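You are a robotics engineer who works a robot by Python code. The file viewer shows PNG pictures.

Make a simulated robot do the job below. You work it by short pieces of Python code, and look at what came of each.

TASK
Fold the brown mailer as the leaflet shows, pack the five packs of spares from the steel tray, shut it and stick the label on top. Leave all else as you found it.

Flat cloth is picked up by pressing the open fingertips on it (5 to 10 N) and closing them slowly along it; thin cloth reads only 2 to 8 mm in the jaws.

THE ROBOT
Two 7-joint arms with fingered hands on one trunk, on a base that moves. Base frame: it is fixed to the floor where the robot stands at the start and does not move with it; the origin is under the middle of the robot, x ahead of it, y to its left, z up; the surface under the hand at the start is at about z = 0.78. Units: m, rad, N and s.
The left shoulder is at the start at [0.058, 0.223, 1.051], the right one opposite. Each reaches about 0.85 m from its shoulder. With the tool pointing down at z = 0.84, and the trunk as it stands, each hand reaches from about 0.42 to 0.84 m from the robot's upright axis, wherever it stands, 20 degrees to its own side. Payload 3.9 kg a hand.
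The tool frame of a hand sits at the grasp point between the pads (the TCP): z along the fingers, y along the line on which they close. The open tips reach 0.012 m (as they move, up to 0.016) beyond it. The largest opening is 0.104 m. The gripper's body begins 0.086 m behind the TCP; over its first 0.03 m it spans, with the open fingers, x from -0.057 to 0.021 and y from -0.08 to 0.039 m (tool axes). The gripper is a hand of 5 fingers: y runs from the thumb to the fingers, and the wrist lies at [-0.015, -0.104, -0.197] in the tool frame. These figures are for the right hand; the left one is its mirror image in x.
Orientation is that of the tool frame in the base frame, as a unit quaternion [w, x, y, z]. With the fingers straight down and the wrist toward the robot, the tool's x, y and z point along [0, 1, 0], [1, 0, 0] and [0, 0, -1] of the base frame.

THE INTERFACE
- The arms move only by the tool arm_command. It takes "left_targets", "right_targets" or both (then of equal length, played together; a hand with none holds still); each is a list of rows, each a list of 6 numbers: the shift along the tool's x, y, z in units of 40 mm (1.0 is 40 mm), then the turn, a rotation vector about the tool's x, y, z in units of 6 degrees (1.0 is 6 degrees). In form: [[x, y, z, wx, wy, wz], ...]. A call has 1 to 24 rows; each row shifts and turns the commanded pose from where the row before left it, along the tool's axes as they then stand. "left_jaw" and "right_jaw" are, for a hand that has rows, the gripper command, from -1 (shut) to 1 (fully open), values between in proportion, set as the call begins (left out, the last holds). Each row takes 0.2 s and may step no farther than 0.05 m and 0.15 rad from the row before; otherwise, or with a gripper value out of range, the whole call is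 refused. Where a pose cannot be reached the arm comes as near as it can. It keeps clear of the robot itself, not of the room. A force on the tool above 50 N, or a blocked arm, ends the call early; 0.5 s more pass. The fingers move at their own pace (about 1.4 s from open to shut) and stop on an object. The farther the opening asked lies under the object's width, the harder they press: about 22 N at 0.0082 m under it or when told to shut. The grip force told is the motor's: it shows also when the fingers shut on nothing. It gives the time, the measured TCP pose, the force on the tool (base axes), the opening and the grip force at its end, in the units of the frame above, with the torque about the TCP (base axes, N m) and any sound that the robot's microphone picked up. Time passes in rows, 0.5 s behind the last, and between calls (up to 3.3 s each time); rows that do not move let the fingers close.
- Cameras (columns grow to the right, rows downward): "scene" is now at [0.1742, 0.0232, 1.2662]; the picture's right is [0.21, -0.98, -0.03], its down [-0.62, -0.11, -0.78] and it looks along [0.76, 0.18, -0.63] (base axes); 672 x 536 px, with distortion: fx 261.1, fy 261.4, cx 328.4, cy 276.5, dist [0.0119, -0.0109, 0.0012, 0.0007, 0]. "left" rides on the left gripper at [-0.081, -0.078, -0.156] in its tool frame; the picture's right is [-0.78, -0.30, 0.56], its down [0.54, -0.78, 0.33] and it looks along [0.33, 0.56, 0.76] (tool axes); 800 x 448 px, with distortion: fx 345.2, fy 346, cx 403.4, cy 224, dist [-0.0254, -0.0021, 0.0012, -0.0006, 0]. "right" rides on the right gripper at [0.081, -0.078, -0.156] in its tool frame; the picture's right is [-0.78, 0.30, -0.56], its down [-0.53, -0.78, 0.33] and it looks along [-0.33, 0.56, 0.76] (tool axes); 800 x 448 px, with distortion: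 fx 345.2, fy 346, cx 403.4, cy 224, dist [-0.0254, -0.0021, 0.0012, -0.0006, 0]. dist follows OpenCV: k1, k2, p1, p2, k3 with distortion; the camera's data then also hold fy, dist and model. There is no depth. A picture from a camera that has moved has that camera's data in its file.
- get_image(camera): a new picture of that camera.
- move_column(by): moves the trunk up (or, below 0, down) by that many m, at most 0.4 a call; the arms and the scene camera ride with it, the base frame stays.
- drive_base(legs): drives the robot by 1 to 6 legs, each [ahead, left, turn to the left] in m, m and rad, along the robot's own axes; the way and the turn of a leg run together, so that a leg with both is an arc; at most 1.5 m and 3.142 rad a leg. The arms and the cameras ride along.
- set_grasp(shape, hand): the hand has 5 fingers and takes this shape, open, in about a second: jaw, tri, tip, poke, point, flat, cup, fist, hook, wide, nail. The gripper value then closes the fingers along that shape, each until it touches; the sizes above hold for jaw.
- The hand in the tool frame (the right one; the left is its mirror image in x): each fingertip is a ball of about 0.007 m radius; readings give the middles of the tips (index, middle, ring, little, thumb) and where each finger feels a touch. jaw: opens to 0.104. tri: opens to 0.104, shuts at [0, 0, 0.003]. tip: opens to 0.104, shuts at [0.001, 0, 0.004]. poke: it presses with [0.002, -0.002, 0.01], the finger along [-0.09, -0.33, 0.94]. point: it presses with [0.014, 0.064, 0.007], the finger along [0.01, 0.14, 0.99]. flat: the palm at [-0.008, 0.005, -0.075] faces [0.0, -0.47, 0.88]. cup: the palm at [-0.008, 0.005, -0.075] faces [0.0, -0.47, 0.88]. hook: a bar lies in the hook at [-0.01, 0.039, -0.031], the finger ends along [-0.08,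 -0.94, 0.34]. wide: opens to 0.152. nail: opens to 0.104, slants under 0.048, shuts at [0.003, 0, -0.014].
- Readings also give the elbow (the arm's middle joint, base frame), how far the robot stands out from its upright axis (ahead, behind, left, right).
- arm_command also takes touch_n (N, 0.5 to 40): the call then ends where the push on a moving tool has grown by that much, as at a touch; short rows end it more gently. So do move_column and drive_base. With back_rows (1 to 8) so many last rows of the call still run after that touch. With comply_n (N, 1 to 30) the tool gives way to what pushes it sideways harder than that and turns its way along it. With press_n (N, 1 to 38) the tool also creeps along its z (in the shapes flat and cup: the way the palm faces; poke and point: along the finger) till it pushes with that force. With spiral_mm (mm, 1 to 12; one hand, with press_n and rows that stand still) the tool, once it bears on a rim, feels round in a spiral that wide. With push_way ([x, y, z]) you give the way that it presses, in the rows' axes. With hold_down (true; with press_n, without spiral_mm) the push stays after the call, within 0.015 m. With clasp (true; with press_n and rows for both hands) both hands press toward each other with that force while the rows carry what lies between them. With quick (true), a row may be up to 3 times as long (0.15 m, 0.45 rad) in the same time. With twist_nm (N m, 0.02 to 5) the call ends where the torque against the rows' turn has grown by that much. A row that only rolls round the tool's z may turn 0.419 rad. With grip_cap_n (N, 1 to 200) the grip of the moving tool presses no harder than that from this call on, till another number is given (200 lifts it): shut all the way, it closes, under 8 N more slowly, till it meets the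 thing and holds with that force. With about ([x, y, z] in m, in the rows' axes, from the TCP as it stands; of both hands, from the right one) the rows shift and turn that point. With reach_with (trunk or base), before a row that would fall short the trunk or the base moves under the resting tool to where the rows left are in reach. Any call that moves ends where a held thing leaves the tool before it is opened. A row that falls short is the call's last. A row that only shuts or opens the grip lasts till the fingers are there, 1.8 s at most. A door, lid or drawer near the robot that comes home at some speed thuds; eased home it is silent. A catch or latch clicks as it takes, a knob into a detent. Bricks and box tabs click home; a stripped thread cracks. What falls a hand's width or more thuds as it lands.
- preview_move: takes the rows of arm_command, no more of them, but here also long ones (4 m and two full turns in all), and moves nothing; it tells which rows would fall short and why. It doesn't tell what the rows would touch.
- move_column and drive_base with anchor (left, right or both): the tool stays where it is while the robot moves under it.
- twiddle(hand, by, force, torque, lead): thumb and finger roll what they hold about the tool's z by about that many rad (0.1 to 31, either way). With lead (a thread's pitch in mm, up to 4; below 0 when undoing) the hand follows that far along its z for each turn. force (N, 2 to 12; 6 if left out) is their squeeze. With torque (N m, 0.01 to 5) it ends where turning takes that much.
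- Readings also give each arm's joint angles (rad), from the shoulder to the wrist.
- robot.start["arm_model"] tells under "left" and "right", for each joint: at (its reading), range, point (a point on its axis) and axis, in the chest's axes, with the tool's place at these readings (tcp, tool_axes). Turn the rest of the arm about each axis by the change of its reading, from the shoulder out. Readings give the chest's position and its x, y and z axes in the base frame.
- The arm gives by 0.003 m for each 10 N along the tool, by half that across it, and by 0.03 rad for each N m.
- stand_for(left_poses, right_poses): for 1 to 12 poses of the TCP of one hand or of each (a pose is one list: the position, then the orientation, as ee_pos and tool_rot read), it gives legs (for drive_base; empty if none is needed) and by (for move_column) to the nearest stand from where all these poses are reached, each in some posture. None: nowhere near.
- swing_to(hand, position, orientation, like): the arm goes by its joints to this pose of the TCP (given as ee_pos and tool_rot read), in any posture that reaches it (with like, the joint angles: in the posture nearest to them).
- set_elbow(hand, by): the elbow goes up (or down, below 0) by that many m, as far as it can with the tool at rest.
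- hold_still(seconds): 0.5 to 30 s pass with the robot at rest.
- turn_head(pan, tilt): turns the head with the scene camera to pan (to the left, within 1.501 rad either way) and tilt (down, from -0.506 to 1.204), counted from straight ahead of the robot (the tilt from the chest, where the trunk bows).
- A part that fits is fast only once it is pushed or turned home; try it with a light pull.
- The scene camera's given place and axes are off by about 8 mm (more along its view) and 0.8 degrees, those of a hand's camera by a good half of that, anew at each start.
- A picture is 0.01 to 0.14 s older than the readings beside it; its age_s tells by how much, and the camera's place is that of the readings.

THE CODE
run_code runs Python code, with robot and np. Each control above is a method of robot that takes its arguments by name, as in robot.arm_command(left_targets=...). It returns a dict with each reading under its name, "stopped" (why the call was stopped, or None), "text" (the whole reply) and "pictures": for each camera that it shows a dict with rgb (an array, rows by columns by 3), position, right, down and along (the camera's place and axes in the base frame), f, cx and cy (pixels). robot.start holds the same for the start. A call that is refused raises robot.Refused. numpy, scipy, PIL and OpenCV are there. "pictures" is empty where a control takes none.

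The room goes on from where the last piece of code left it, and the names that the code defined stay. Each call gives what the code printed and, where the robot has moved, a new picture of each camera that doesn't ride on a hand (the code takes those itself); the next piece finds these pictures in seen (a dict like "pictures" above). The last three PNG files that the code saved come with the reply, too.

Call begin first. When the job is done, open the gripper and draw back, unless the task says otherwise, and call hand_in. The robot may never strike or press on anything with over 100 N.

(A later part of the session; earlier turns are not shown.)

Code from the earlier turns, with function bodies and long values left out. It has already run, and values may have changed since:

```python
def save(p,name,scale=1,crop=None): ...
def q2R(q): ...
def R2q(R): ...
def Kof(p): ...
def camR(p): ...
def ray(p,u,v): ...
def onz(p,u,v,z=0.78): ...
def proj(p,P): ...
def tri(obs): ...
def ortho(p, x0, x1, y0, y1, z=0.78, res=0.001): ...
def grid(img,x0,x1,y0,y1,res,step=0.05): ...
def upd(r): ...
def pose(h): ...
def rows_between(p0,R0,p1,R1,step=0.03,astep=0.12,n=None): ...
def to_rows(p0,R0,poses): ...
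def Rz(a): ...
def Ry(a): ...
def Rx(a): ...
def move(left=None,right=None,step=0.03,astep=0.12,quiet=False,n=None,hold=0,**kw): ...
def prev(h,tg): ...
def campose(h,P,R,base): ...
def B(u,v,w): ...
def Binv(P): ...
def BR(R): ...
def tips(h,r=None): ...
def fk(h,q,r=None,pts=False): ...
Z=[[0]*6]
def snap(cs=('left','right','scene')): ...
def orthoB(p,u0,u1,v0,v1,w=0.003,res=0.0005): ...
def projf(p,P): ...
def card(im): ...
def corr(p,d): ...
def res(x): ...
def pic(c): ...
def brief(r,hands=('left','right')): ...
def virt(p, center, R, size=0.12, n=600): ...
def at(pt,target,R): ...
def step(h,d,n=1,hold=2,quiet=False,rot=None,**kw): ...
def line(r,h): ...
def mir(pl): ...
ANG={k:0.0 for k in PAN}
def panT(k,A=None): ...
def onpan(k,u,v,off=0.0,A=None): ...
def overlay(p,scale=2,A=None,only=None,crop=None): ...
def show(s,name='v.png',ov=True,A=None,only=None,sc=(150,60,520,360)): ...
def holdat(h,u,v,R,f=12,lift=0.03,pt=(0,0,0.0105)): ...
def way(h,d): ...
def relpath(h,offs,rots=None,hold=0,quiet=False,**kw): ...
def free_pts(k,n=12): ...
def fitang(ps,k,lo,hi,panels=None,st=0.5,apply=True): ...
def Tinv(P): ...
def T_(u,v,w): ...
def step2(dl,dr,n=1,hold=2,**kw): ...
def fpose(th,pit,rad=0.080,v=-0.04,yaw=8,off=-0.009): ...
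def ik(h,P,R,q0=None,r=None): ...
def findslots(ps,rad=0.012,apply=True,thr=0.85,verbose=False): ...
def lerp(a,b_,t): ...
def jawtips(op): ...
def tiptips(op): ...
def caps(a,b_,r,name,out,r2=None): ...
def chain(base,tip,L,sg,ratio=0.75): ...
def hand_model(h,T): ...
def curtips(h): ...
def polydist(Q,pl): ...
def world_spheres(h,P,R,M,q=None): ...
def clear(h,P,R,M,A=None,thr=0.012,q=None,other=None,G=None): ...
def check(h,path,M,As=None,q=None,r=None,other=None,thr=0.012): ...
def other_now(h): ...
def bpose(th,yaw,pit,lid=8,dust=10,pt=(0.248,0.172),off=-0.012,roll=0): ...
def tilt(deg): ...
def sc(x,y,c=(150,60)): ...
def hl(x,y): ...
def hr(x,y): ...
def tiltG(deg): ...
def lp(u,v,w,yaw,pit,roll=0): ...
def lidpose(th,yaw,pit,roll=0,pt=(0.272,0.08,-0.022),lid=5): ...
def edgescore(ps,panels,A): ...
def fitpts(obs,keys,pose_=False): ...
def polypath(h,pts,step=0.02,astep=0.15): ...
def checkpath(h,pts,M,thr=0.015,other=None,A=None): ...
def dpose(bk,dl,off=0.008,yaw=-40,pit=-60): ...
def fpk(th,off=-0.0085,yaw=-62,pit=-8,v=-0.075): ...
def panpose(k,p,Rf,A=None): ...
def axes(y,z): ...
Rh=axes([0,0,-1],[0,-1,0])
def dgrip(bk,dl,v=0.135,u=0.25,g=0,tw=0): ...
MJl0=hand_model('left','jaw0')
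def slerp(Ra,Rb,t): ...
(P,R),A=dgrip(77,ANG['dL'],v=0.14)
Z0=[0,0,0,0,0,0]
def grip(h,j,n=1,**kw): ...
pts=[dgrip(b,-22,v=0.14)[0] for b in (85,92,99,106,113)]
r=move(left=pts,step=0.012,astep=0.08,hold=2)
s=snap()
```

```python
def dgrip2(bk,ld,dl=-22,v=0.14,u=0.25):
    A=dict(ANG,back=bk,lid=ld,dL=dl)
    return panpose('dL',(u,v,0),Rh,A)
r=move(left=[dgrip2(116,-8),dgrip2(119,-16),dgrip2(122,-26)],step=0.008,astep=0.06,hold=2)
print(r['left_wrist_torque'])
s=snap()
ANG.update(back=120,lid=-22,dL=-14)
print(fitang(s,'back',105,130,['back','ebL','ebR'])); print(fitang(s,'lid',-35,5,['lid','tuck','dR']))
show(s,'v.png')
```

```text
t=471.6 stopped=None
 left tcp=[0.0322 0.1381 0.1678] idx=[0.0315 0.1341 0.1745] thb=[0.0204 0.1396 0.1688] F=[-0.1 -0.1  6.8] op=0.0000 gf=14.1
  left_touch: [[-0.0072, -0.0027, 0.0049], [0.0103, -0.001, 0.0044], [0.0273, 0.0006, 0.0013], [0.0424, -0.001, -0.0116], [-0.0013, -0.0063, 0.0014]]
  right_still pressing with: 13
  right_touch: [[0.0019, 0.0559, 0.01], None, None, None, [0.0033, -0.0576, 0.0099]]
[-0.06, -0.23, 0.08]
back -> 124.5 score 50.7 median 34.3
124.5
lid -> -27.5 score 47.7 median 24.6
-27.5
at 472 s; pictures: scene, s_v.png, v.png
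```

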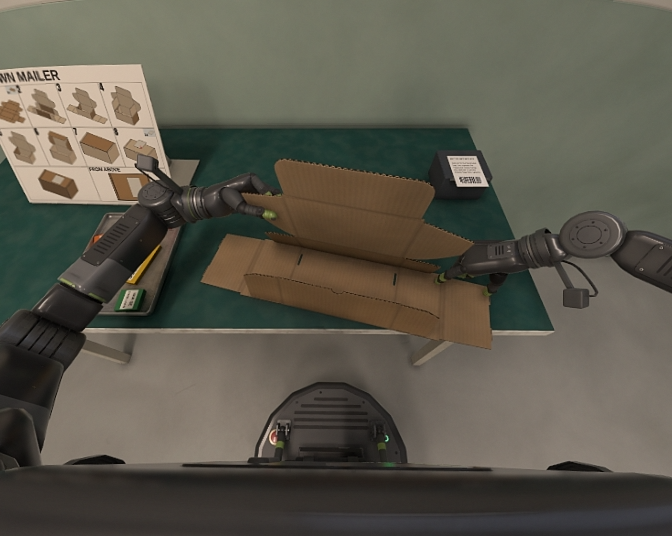

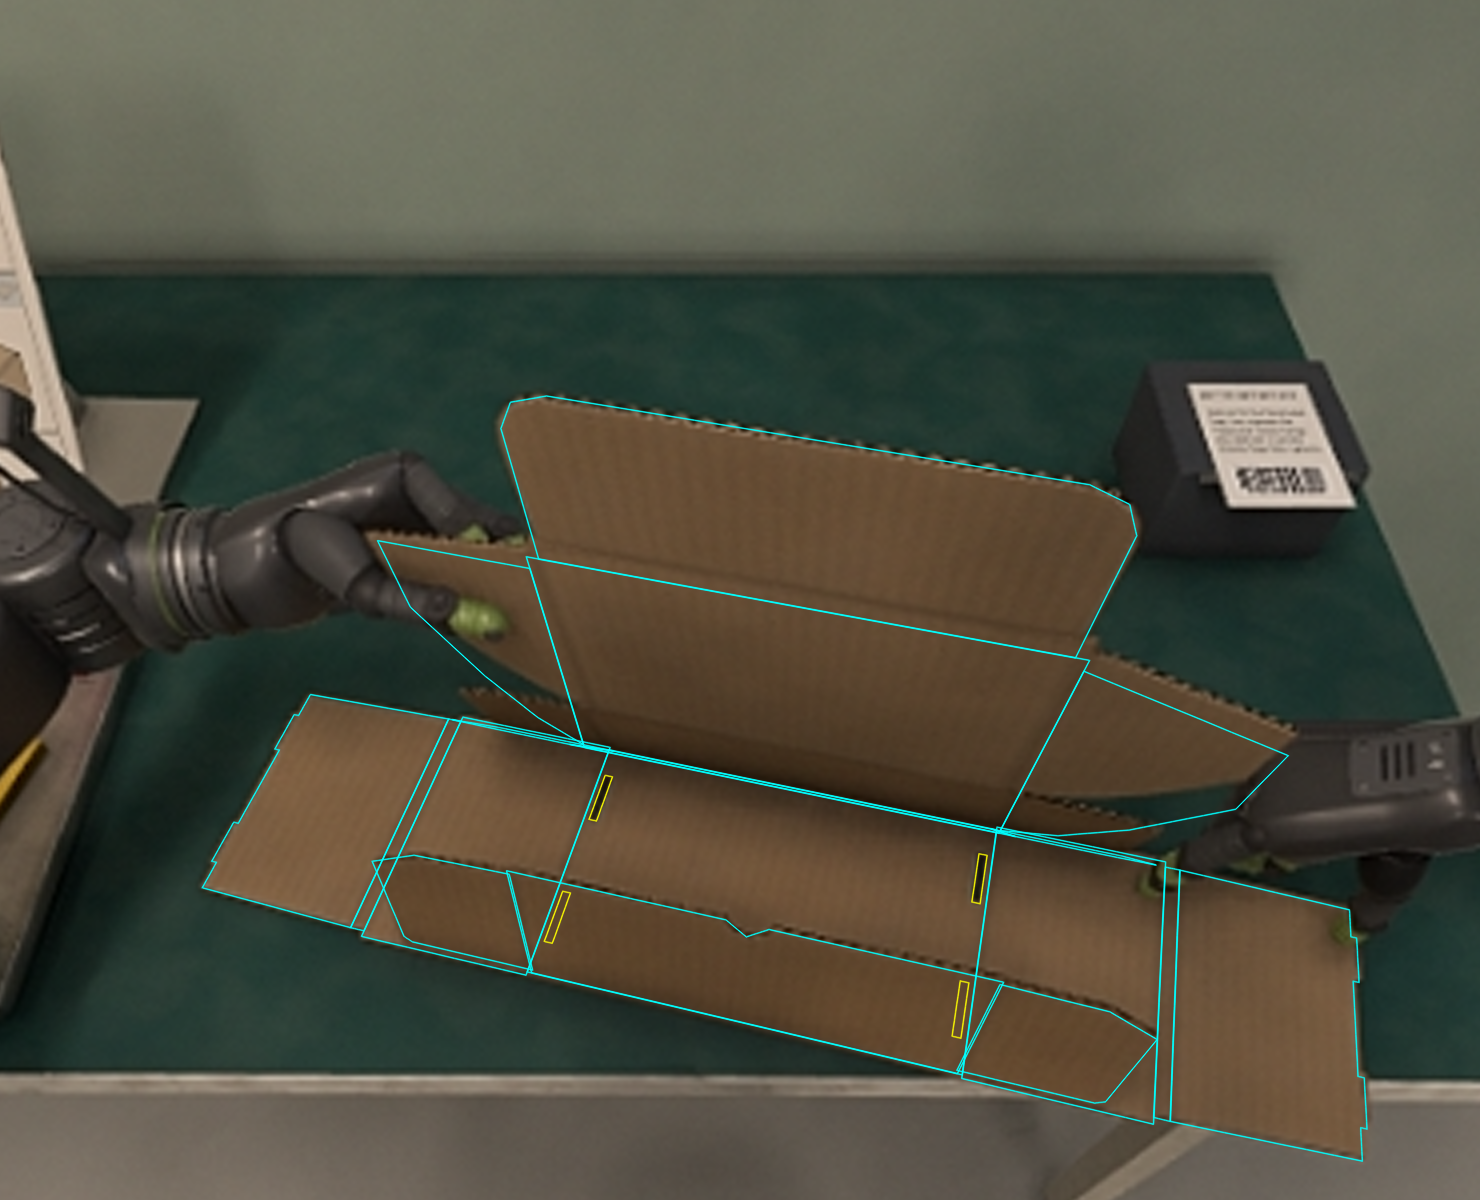

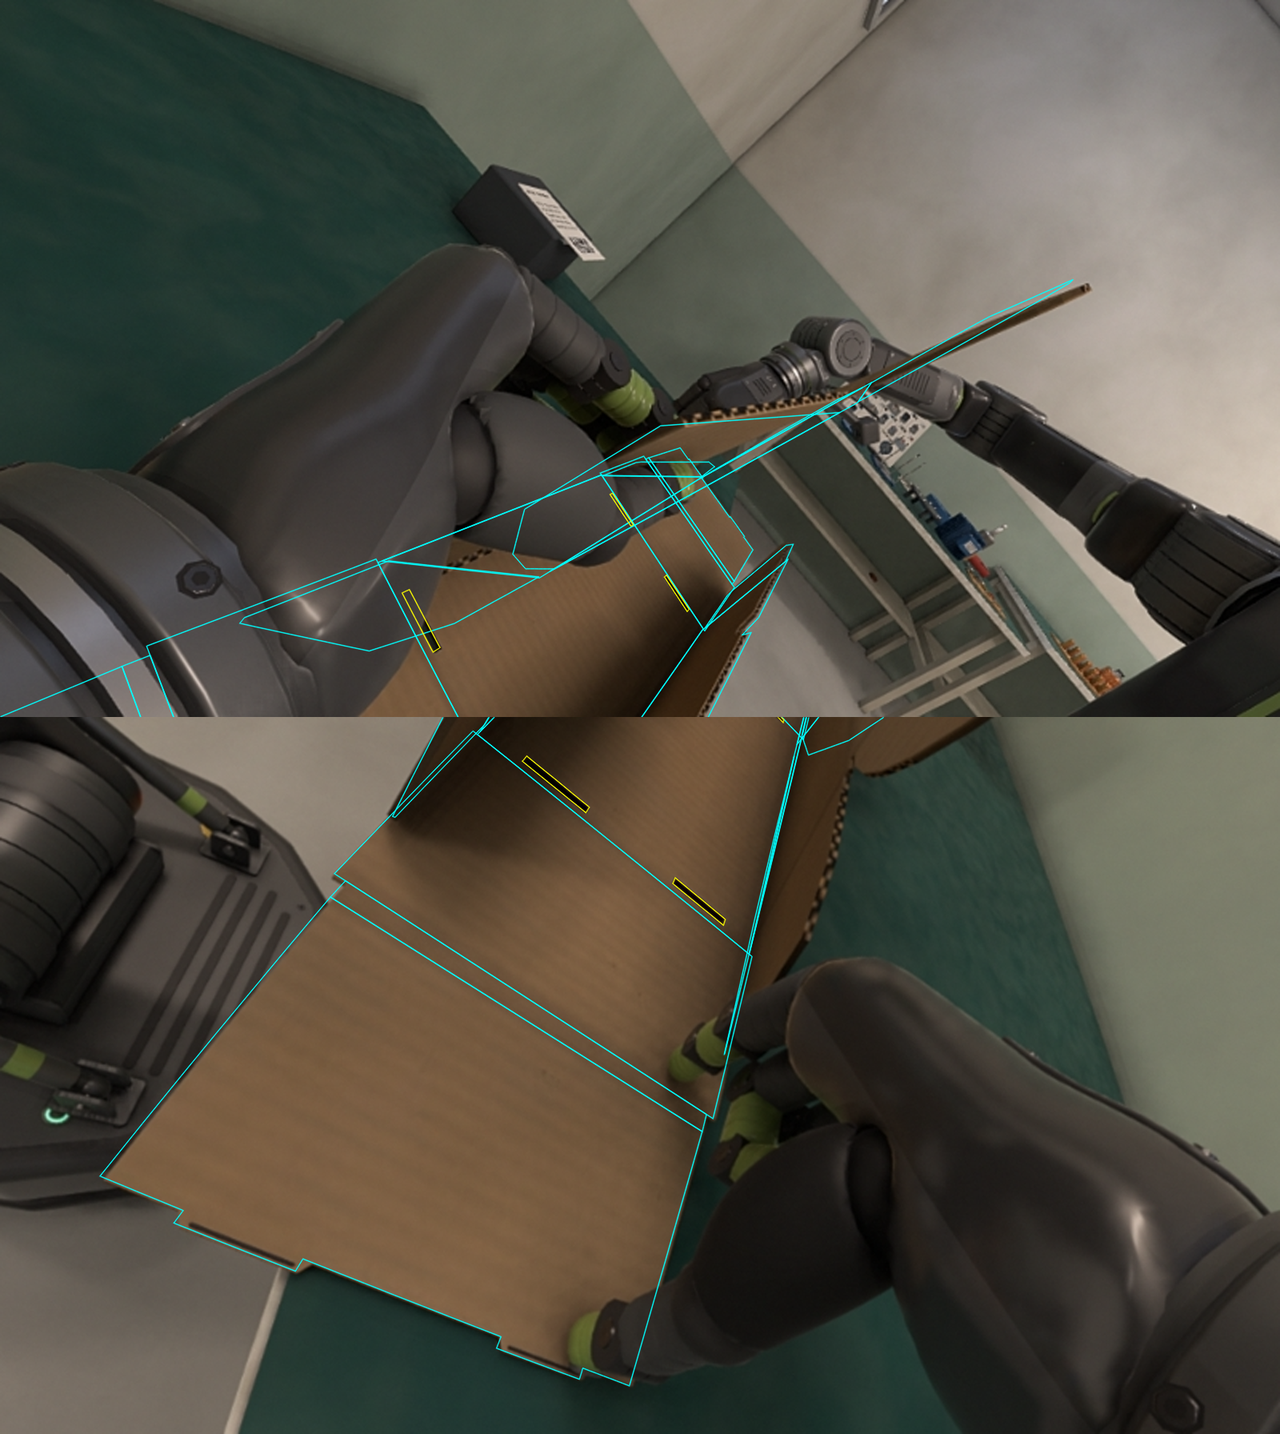

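```python
def dg3(bk,ld,lag): return (dgrip2(bk,ld)[0],dgrip2(bk,ld-lag)[1])
r=move(left=[dg3(117,-12,10),dg3(122,-13,10),dg3(126,-14,10)],step=0.008,astep=0.06,hold=2)
print(r['left_wrist_torque'])
s=snap()
ANG.update(back=121,lid=-10,dL=-14)
show(s,'v.png')
```

```text
t=473.4 stopped=None
 left tcp=[0.0022 0.138  0.1562] idx=[0.0007 0.134  0.162 ] thb=[-0.0088  0.1388  0.1543] F=[1.3 2.1 4.4] op=0.0000 gf=14.3
  left_touch: [[-0.005, -0.003, 0.0047], [0.0121, -0.0008, 0.0045], [0.0285, 0.0024, 0.0024], [0.0422, 0.0007, -0.0107], [-0.0006, -0.0061, 0.0021]]
  right_still pressing with: 13
  right_touch: [[0.0028, 0.0556, 0.0099], None, None, None, [0.0029, -0.0583, 0.0099]]
[-0.13, -0.46, 0.15]
at 473 s; pictures: scene, s_v.png, v.png
```

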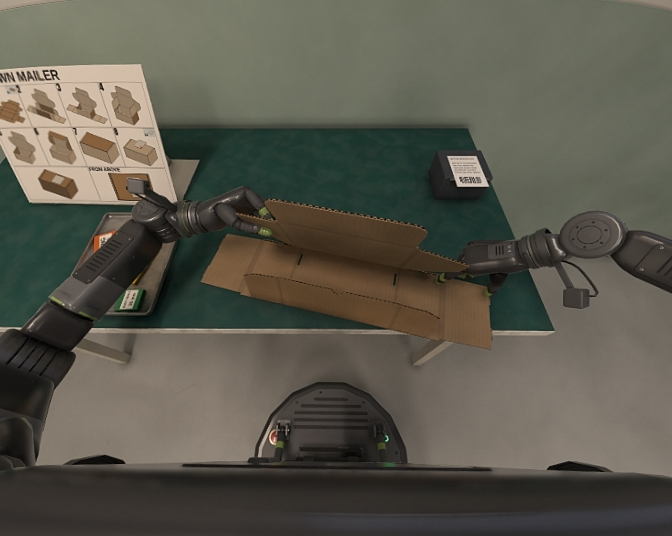

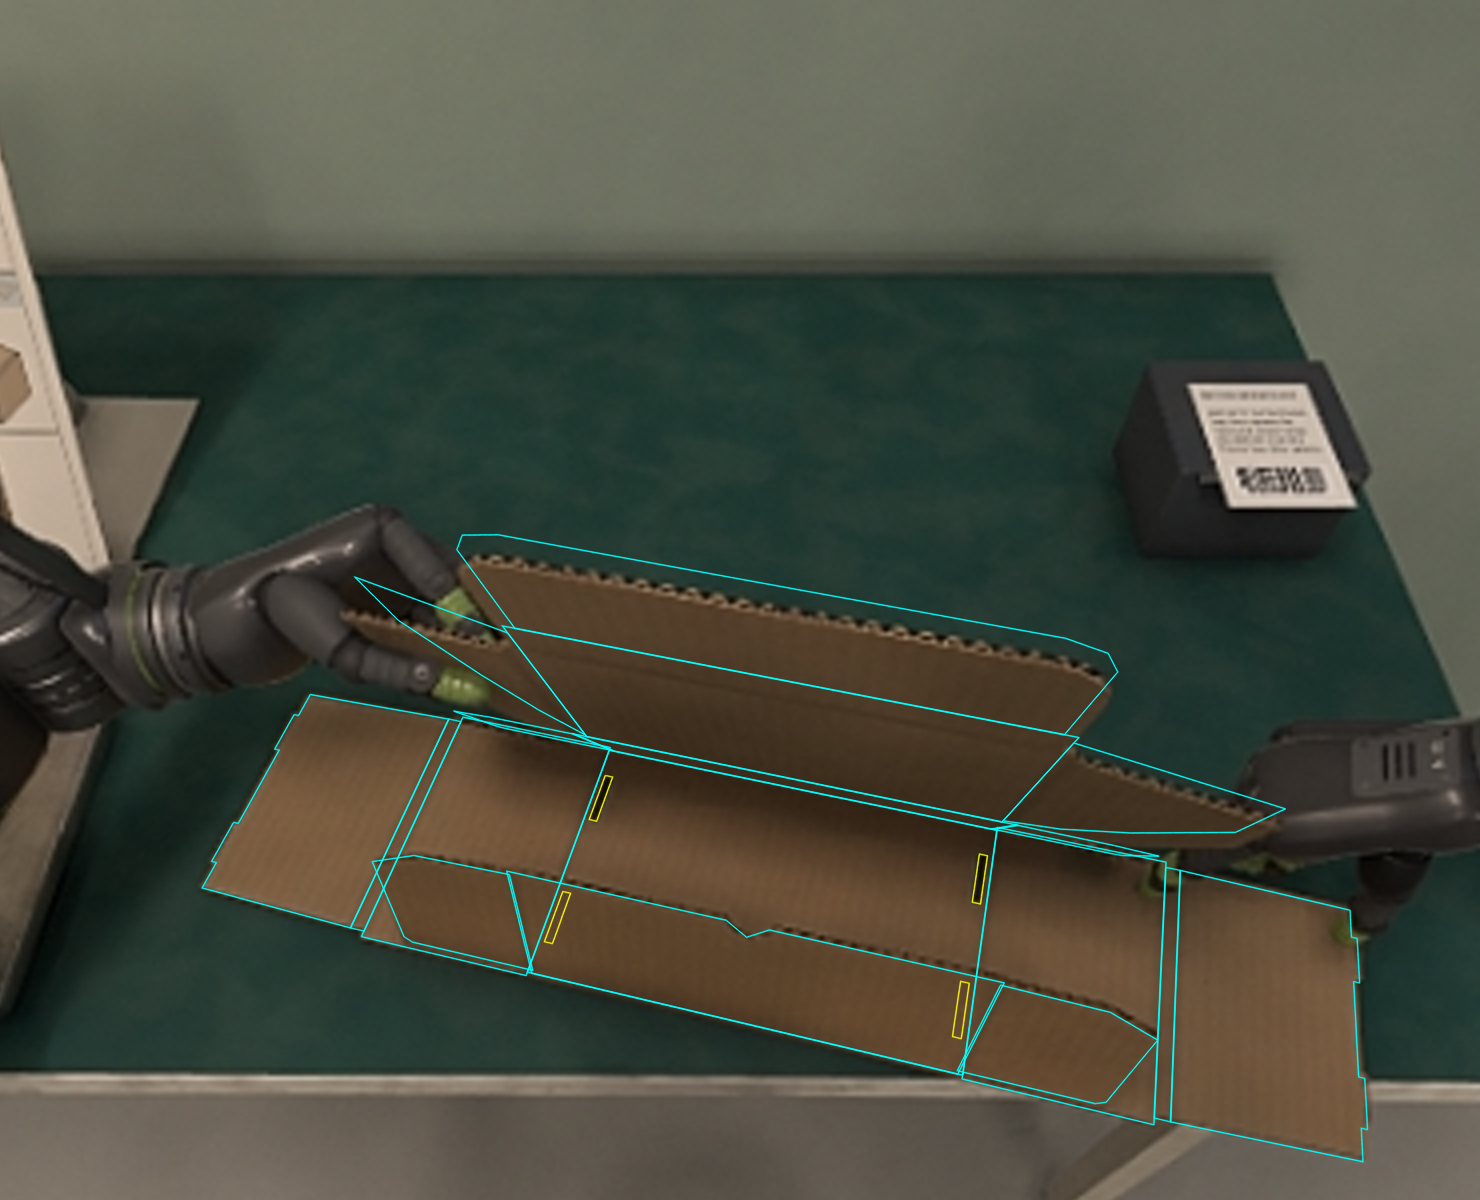

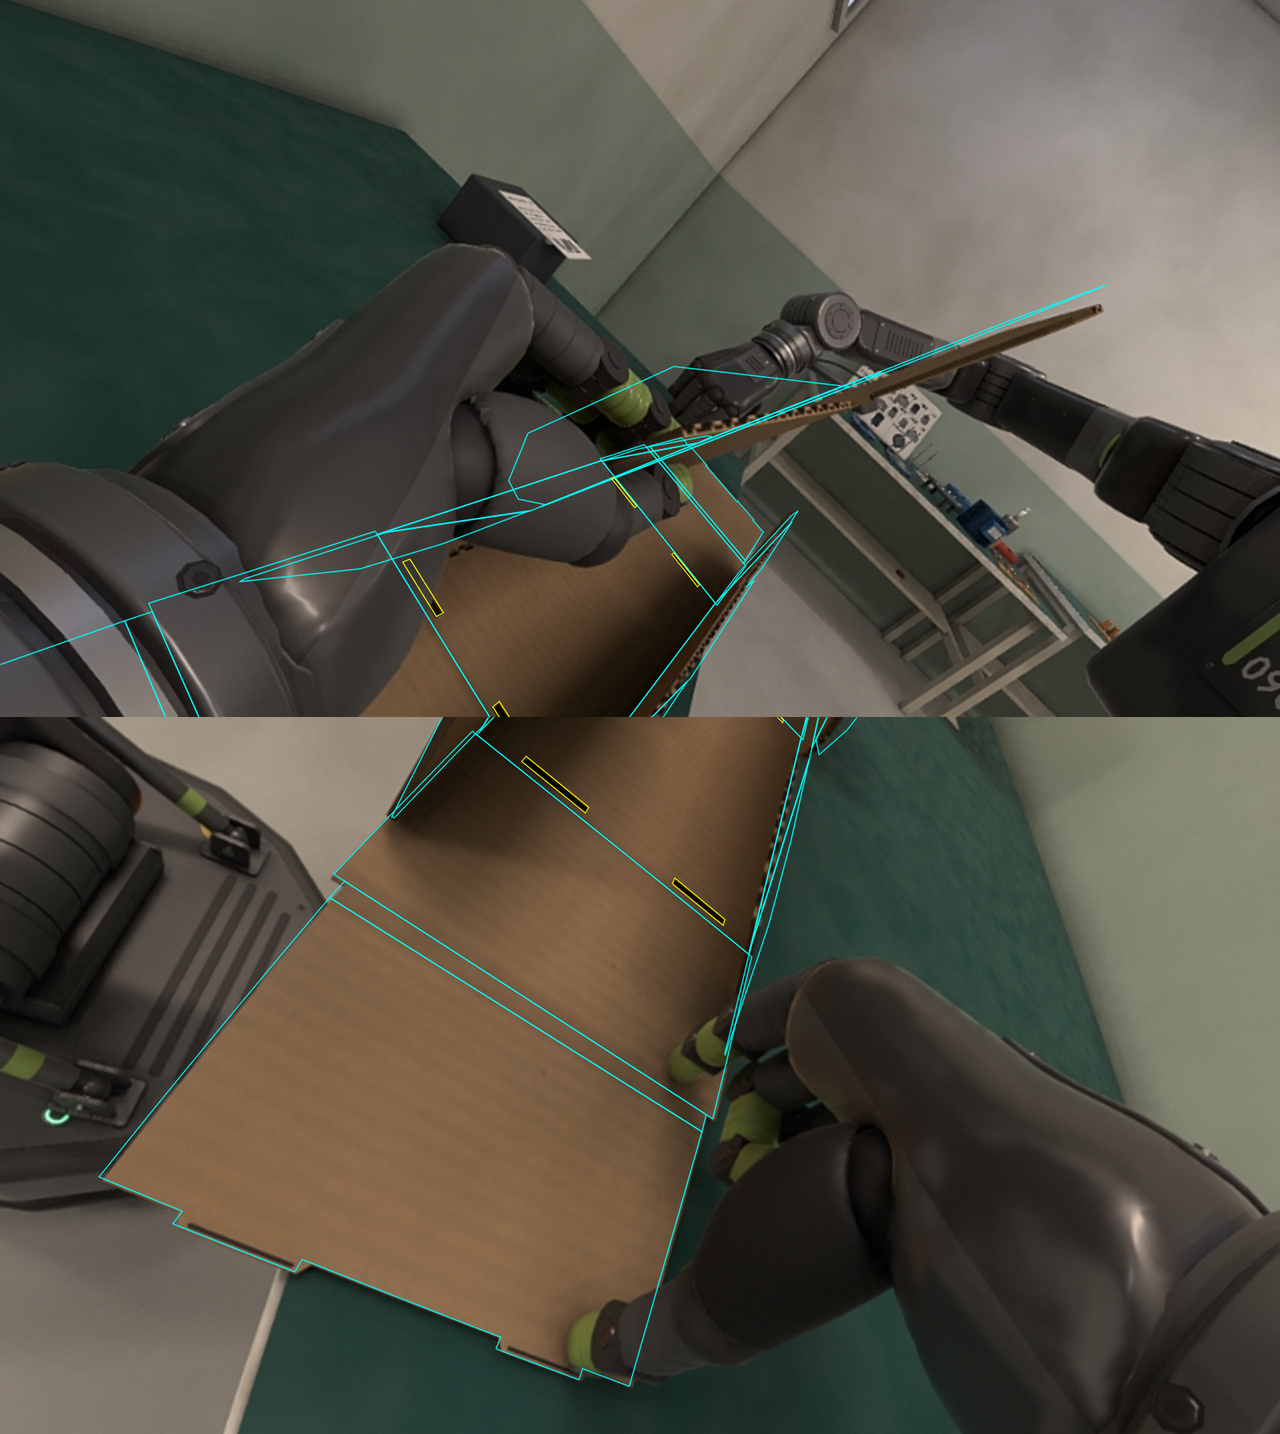

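```python
pts=[dg3(118,-8,5),dg3(110,-4,2),dg3(100,-2,0),dg3(90,-1,0),dgrip2(90,-1,dl=-32)]
r=move(left=pts,step=0.012,astep=0.07,hold=1)
r=grip('left',0.1)
P,R=pose('left')
r=move(left=[(P-0.075*R[:,2],R)],step=0.02,hold=1)
s=snap()
ANG.update(back=89,lid=0,dL=-8)
print(fitang(s,'back',80,98,['back','ebL','ebR','lid','tuck','dR'])); print(fitang(s,'lid',-10,5,['lid','tuck','dR'])); print(fitang(s,'dL',-30,10,['dL']))
show(s,'v.png')
```

```text
t=476.4 stopped=None
 left tcp=[0.0984 0.1342 0.1752] idx=[0.0988 0.1289 0.183 ] thb=[0.0879 0.1368 0.1764] F=[0.2 5.  2.9] op=0.0000 gf=14.5
  left_touch: [[-0.0068, -0.0008, 0.0048], [0.0111, -0.0015, 0.0045], [0.0262, -0.0026, 0.0001], None, [-0.002, -0.0053, 0.0024]]
  right_still pressing with: 13
  right_touch: [[0.0025, 0.0566, 0.0104], None, None, None, [0.0036, -0.0584, 0.0096]]
l tcp [0.0988 0.1339 0.1757] idx [0.1266 0.1113 0.181 ] thb [0.0663 0.1509 0.1773] F [ 0.   0.3 -0.1]  {}
None None None
t=480.3 stopped=None
 left tcp=[0.1314 0.1894 0.1705] idx=[0.1592 0.1669 0.1757] thb=[0.0988 0.2063 0.1721] F=[ 0.  -0.3 -0.6] op=0.0567 gf=0.0
  left hand out of reach, approached as far as the arm can: row 4 (row 4: the arm is stretched; short by 0.008 m and 0.0 rad)
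  right_still pressing with: 13
  right_touch: [[0.0032, 0.0557, 0.0105], None, None, None, [0.0033, -0.0569, 0.0096]]
back -> 83.0 score 106.8 median 47.7
83.0
lid -> 0.0 score 62.1 median 36.4
0.0
dL -> -2.5 score 19.2 median 6.3
-2.5
at 480 s; pictures: scene, s_v.png, v.png
```

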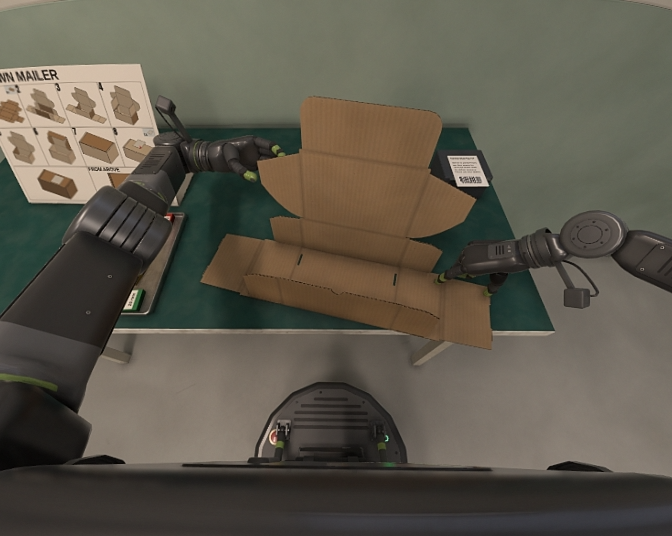

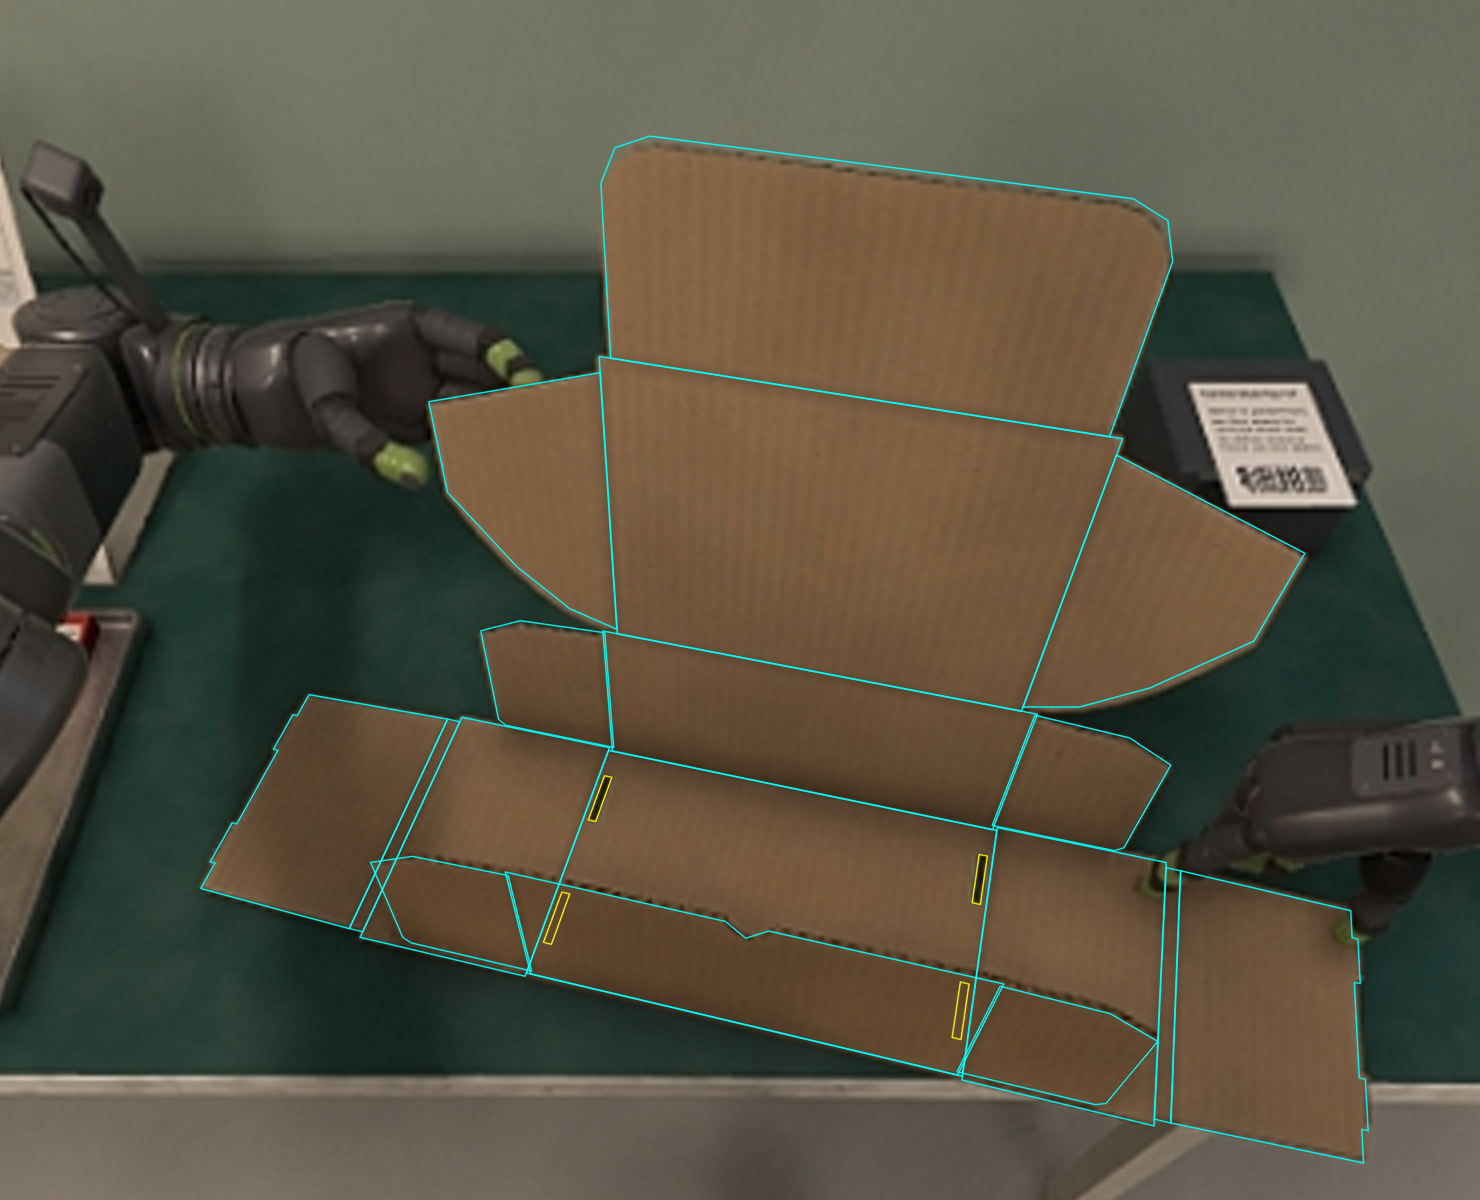

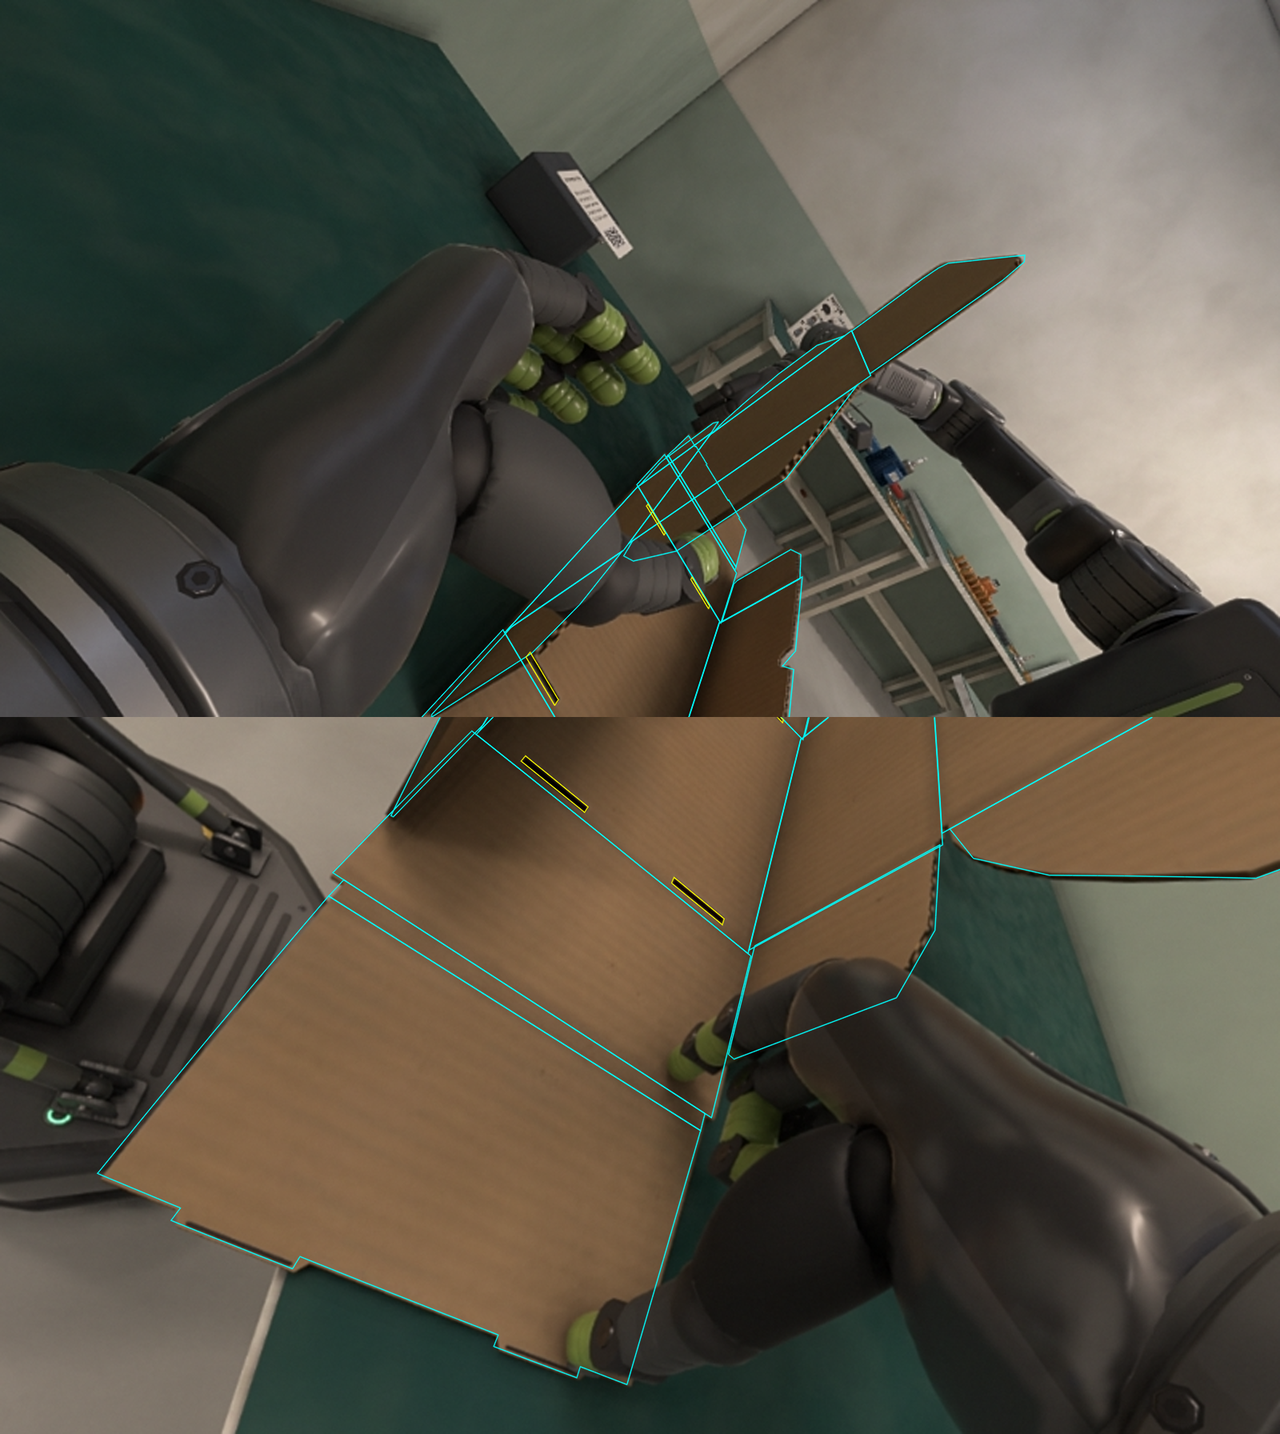

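```python
P,R=pose('left')
Rn=dgrip(83,-8)[0][1]
r=move(left=[(B(0.115,0.215,0.172),slerp(R,Rn,0.5)),(B(0.104,0.225,0.174),Rn)],step=0.015,hold=2)
s=snap()
print(fitang(s,'back',78,98,['back','ebL','ebR','lid','tuck','dR'])); print(fitang(s,'dL',-30,10,['dL']))
show(s,'v.png')
```

```text
t=482.7 stopped=None
 left tcp=[0.1044 0.2239 0.1763] idx=[0.1393 0.2146 0.1783] thb=[0.0681 0.2261 0.1813] F=[ 0.1 -0.  -0.2] op=0.0567 gf=0.0
  right_still pressing with: 13
  right_touch: [[0.0029, 0.0564, 0.0104], None, None, None, [0.0024, -0.0579, 0.0102]]
back -> 83.5 score 102.1 median 53.2
83.5
dL -> -3.0 score 23.1 median 8.8
-3.0
at 483 s; pictures: scene, s_v.png, v.png
```

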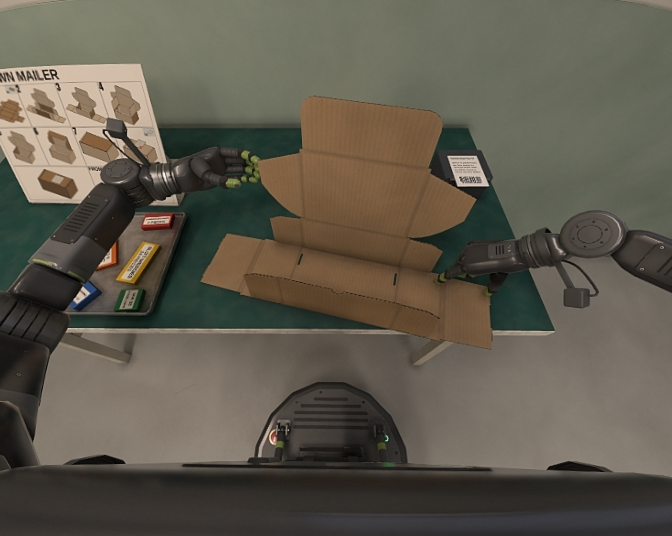

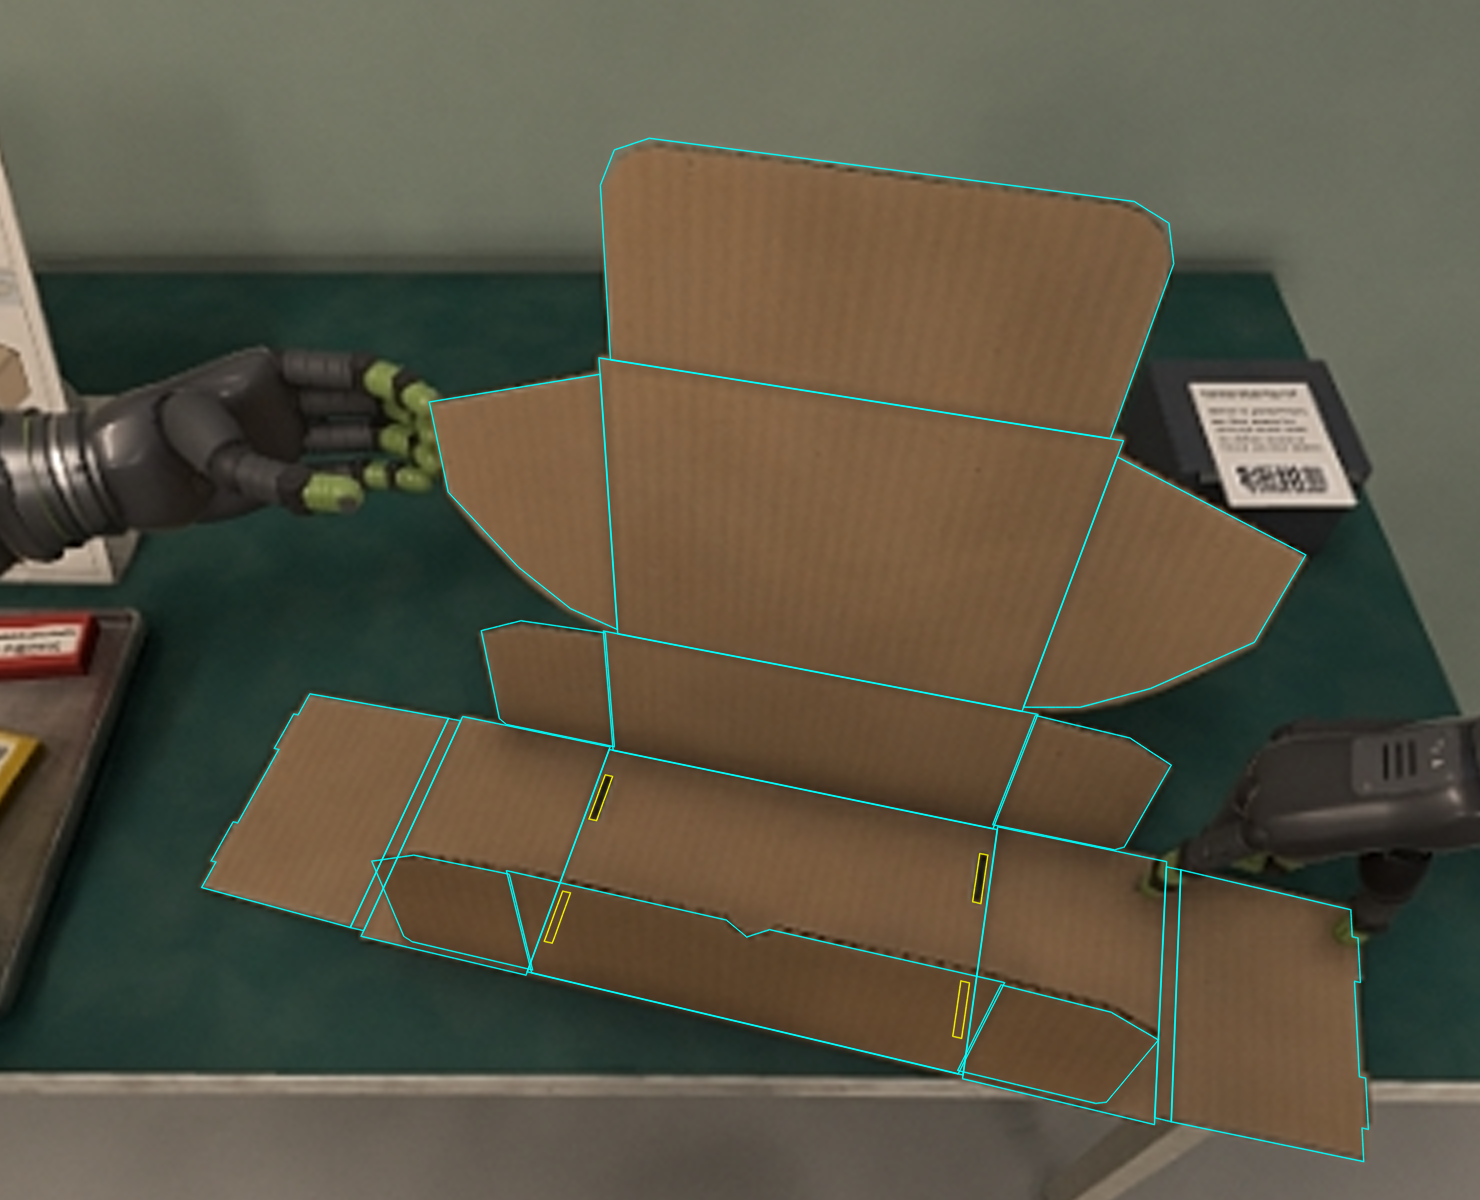

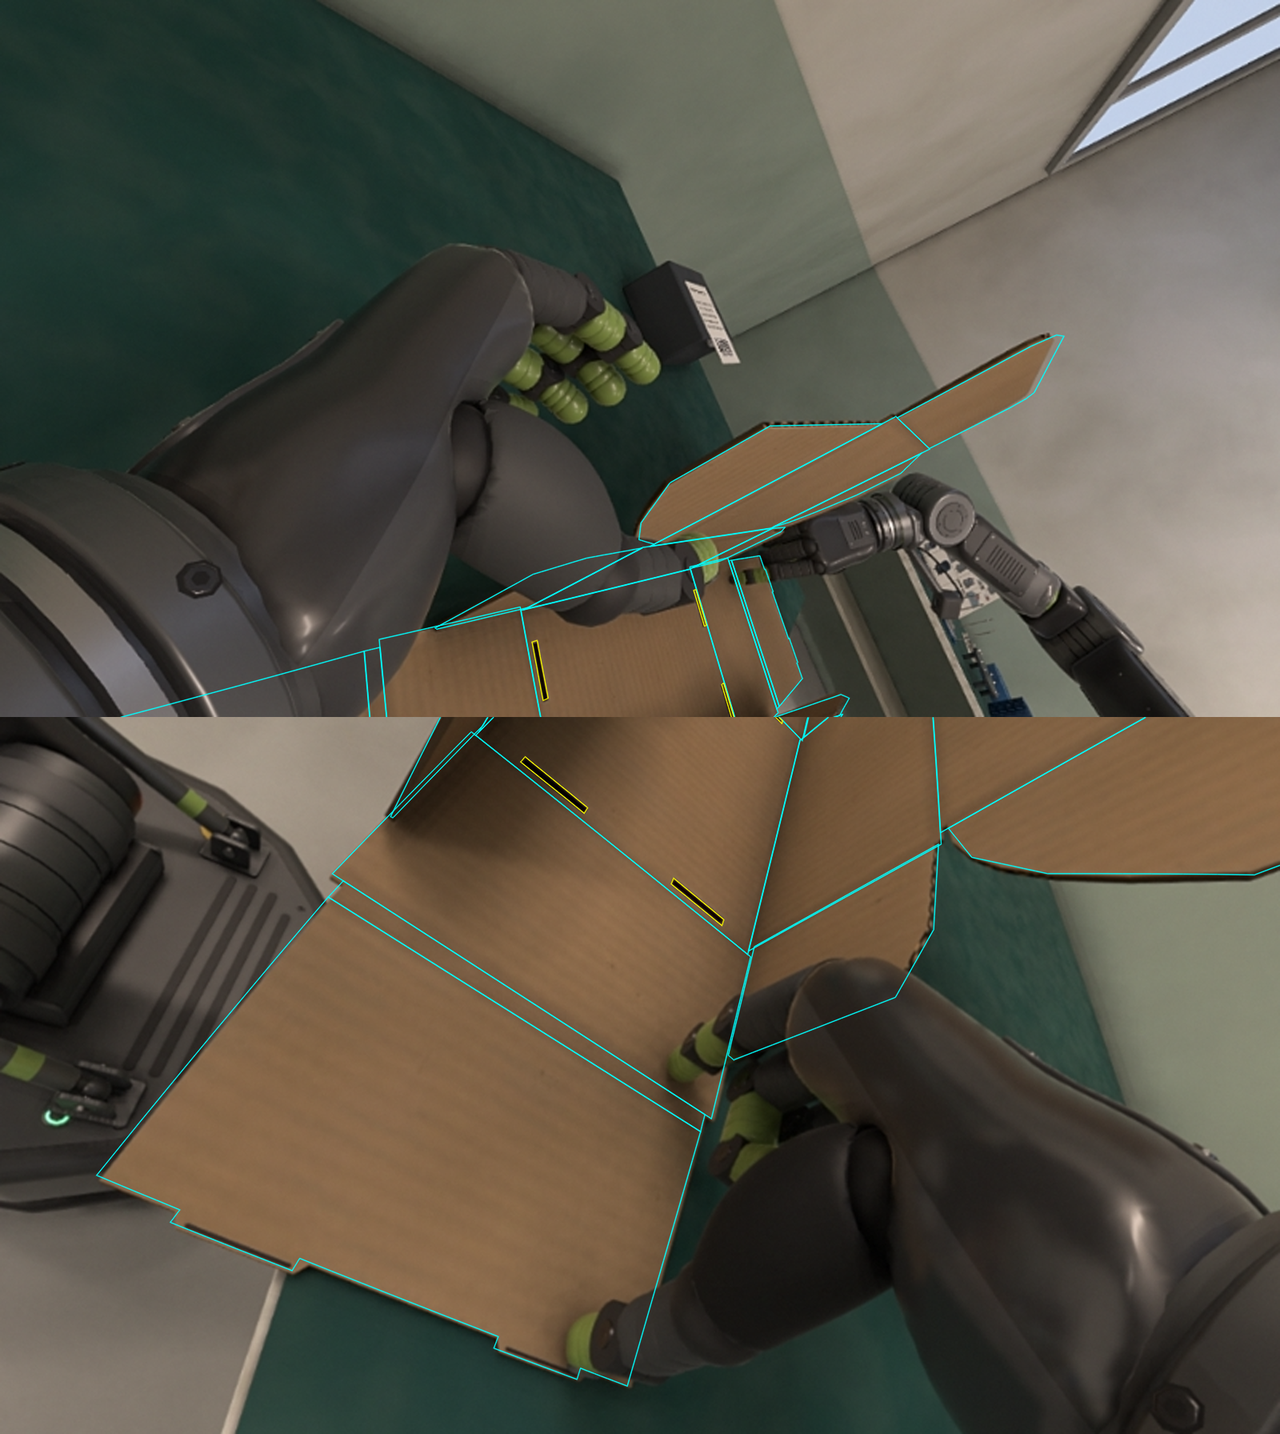

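```python
r=move(left=[dgrip(83.5,-5,v=0.19)[0],dgrip(83.5,-5,v=0.14)[0]],step=0.015,hold=1,quiet=True)
r=grip('left',-1,grip_cap_n=14)
r=move(left=[dgrip2(88,0,-18),dgrip2(96,0),dgrip2(104,-1),dg3(112,-4,3),dg3(120,-8,6),dg3(126,-10,8),dg3(129,-11,8)],step=0.012,astep=0.07,hold=2)
s=snap(); ANG.update(back=128,lid=-9); show(s,'v.png')
```

```text
l tcp [0.0985 0.1406 0.1734] idx [0.1014 0.1367 0.1814] thb [0.0873 0.1381 0.1753] F [ 0.1 -0.   0.1]  {'left_touch': [[-0.0079, -0.0026, 0.0043], [0.0108, -0.0037, 0.0027], [0.0286, -0.0031, 0.0013], [0.0424, -0.0042, -0.0126], [0.0001, -0.0068, 0.0017]]}
None None [[-0.0079, -0.0026, 0.0043], [0.0108, -0.0037, 0.0027], [0.0286, -0.0031, 0.0013], [0.0424, -0.0042, -0.0126], [0.0001, -0.0068, 0.0017]]
t=491.6 stopped=None
 left tcp=[-0.0077  0.1388  0.1552] idx=[-0.011   0.1363  0.1602] thb=[-0.0195  0.1412  0.1505] F=[1.4 0.5 3.8] op=0.0001 gf=14.2
  left_touch: [[-0.0046, -0.0042, 0.0053], [0.0123, -0.0034, 0.0041], [0.0281, -0.0011, 0.0017], [0.0425, -0.0025, -0.0107], [0.0001, -0.0069, 0.002]]
  right_still pressing with: 13
  right_touch: [[0.0026, 0.0559, 0.0103], None, None, None, [0.0019, -0.0577, 0.01]]
at 492 s; pictures: scene, s_v.png, v.png
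```

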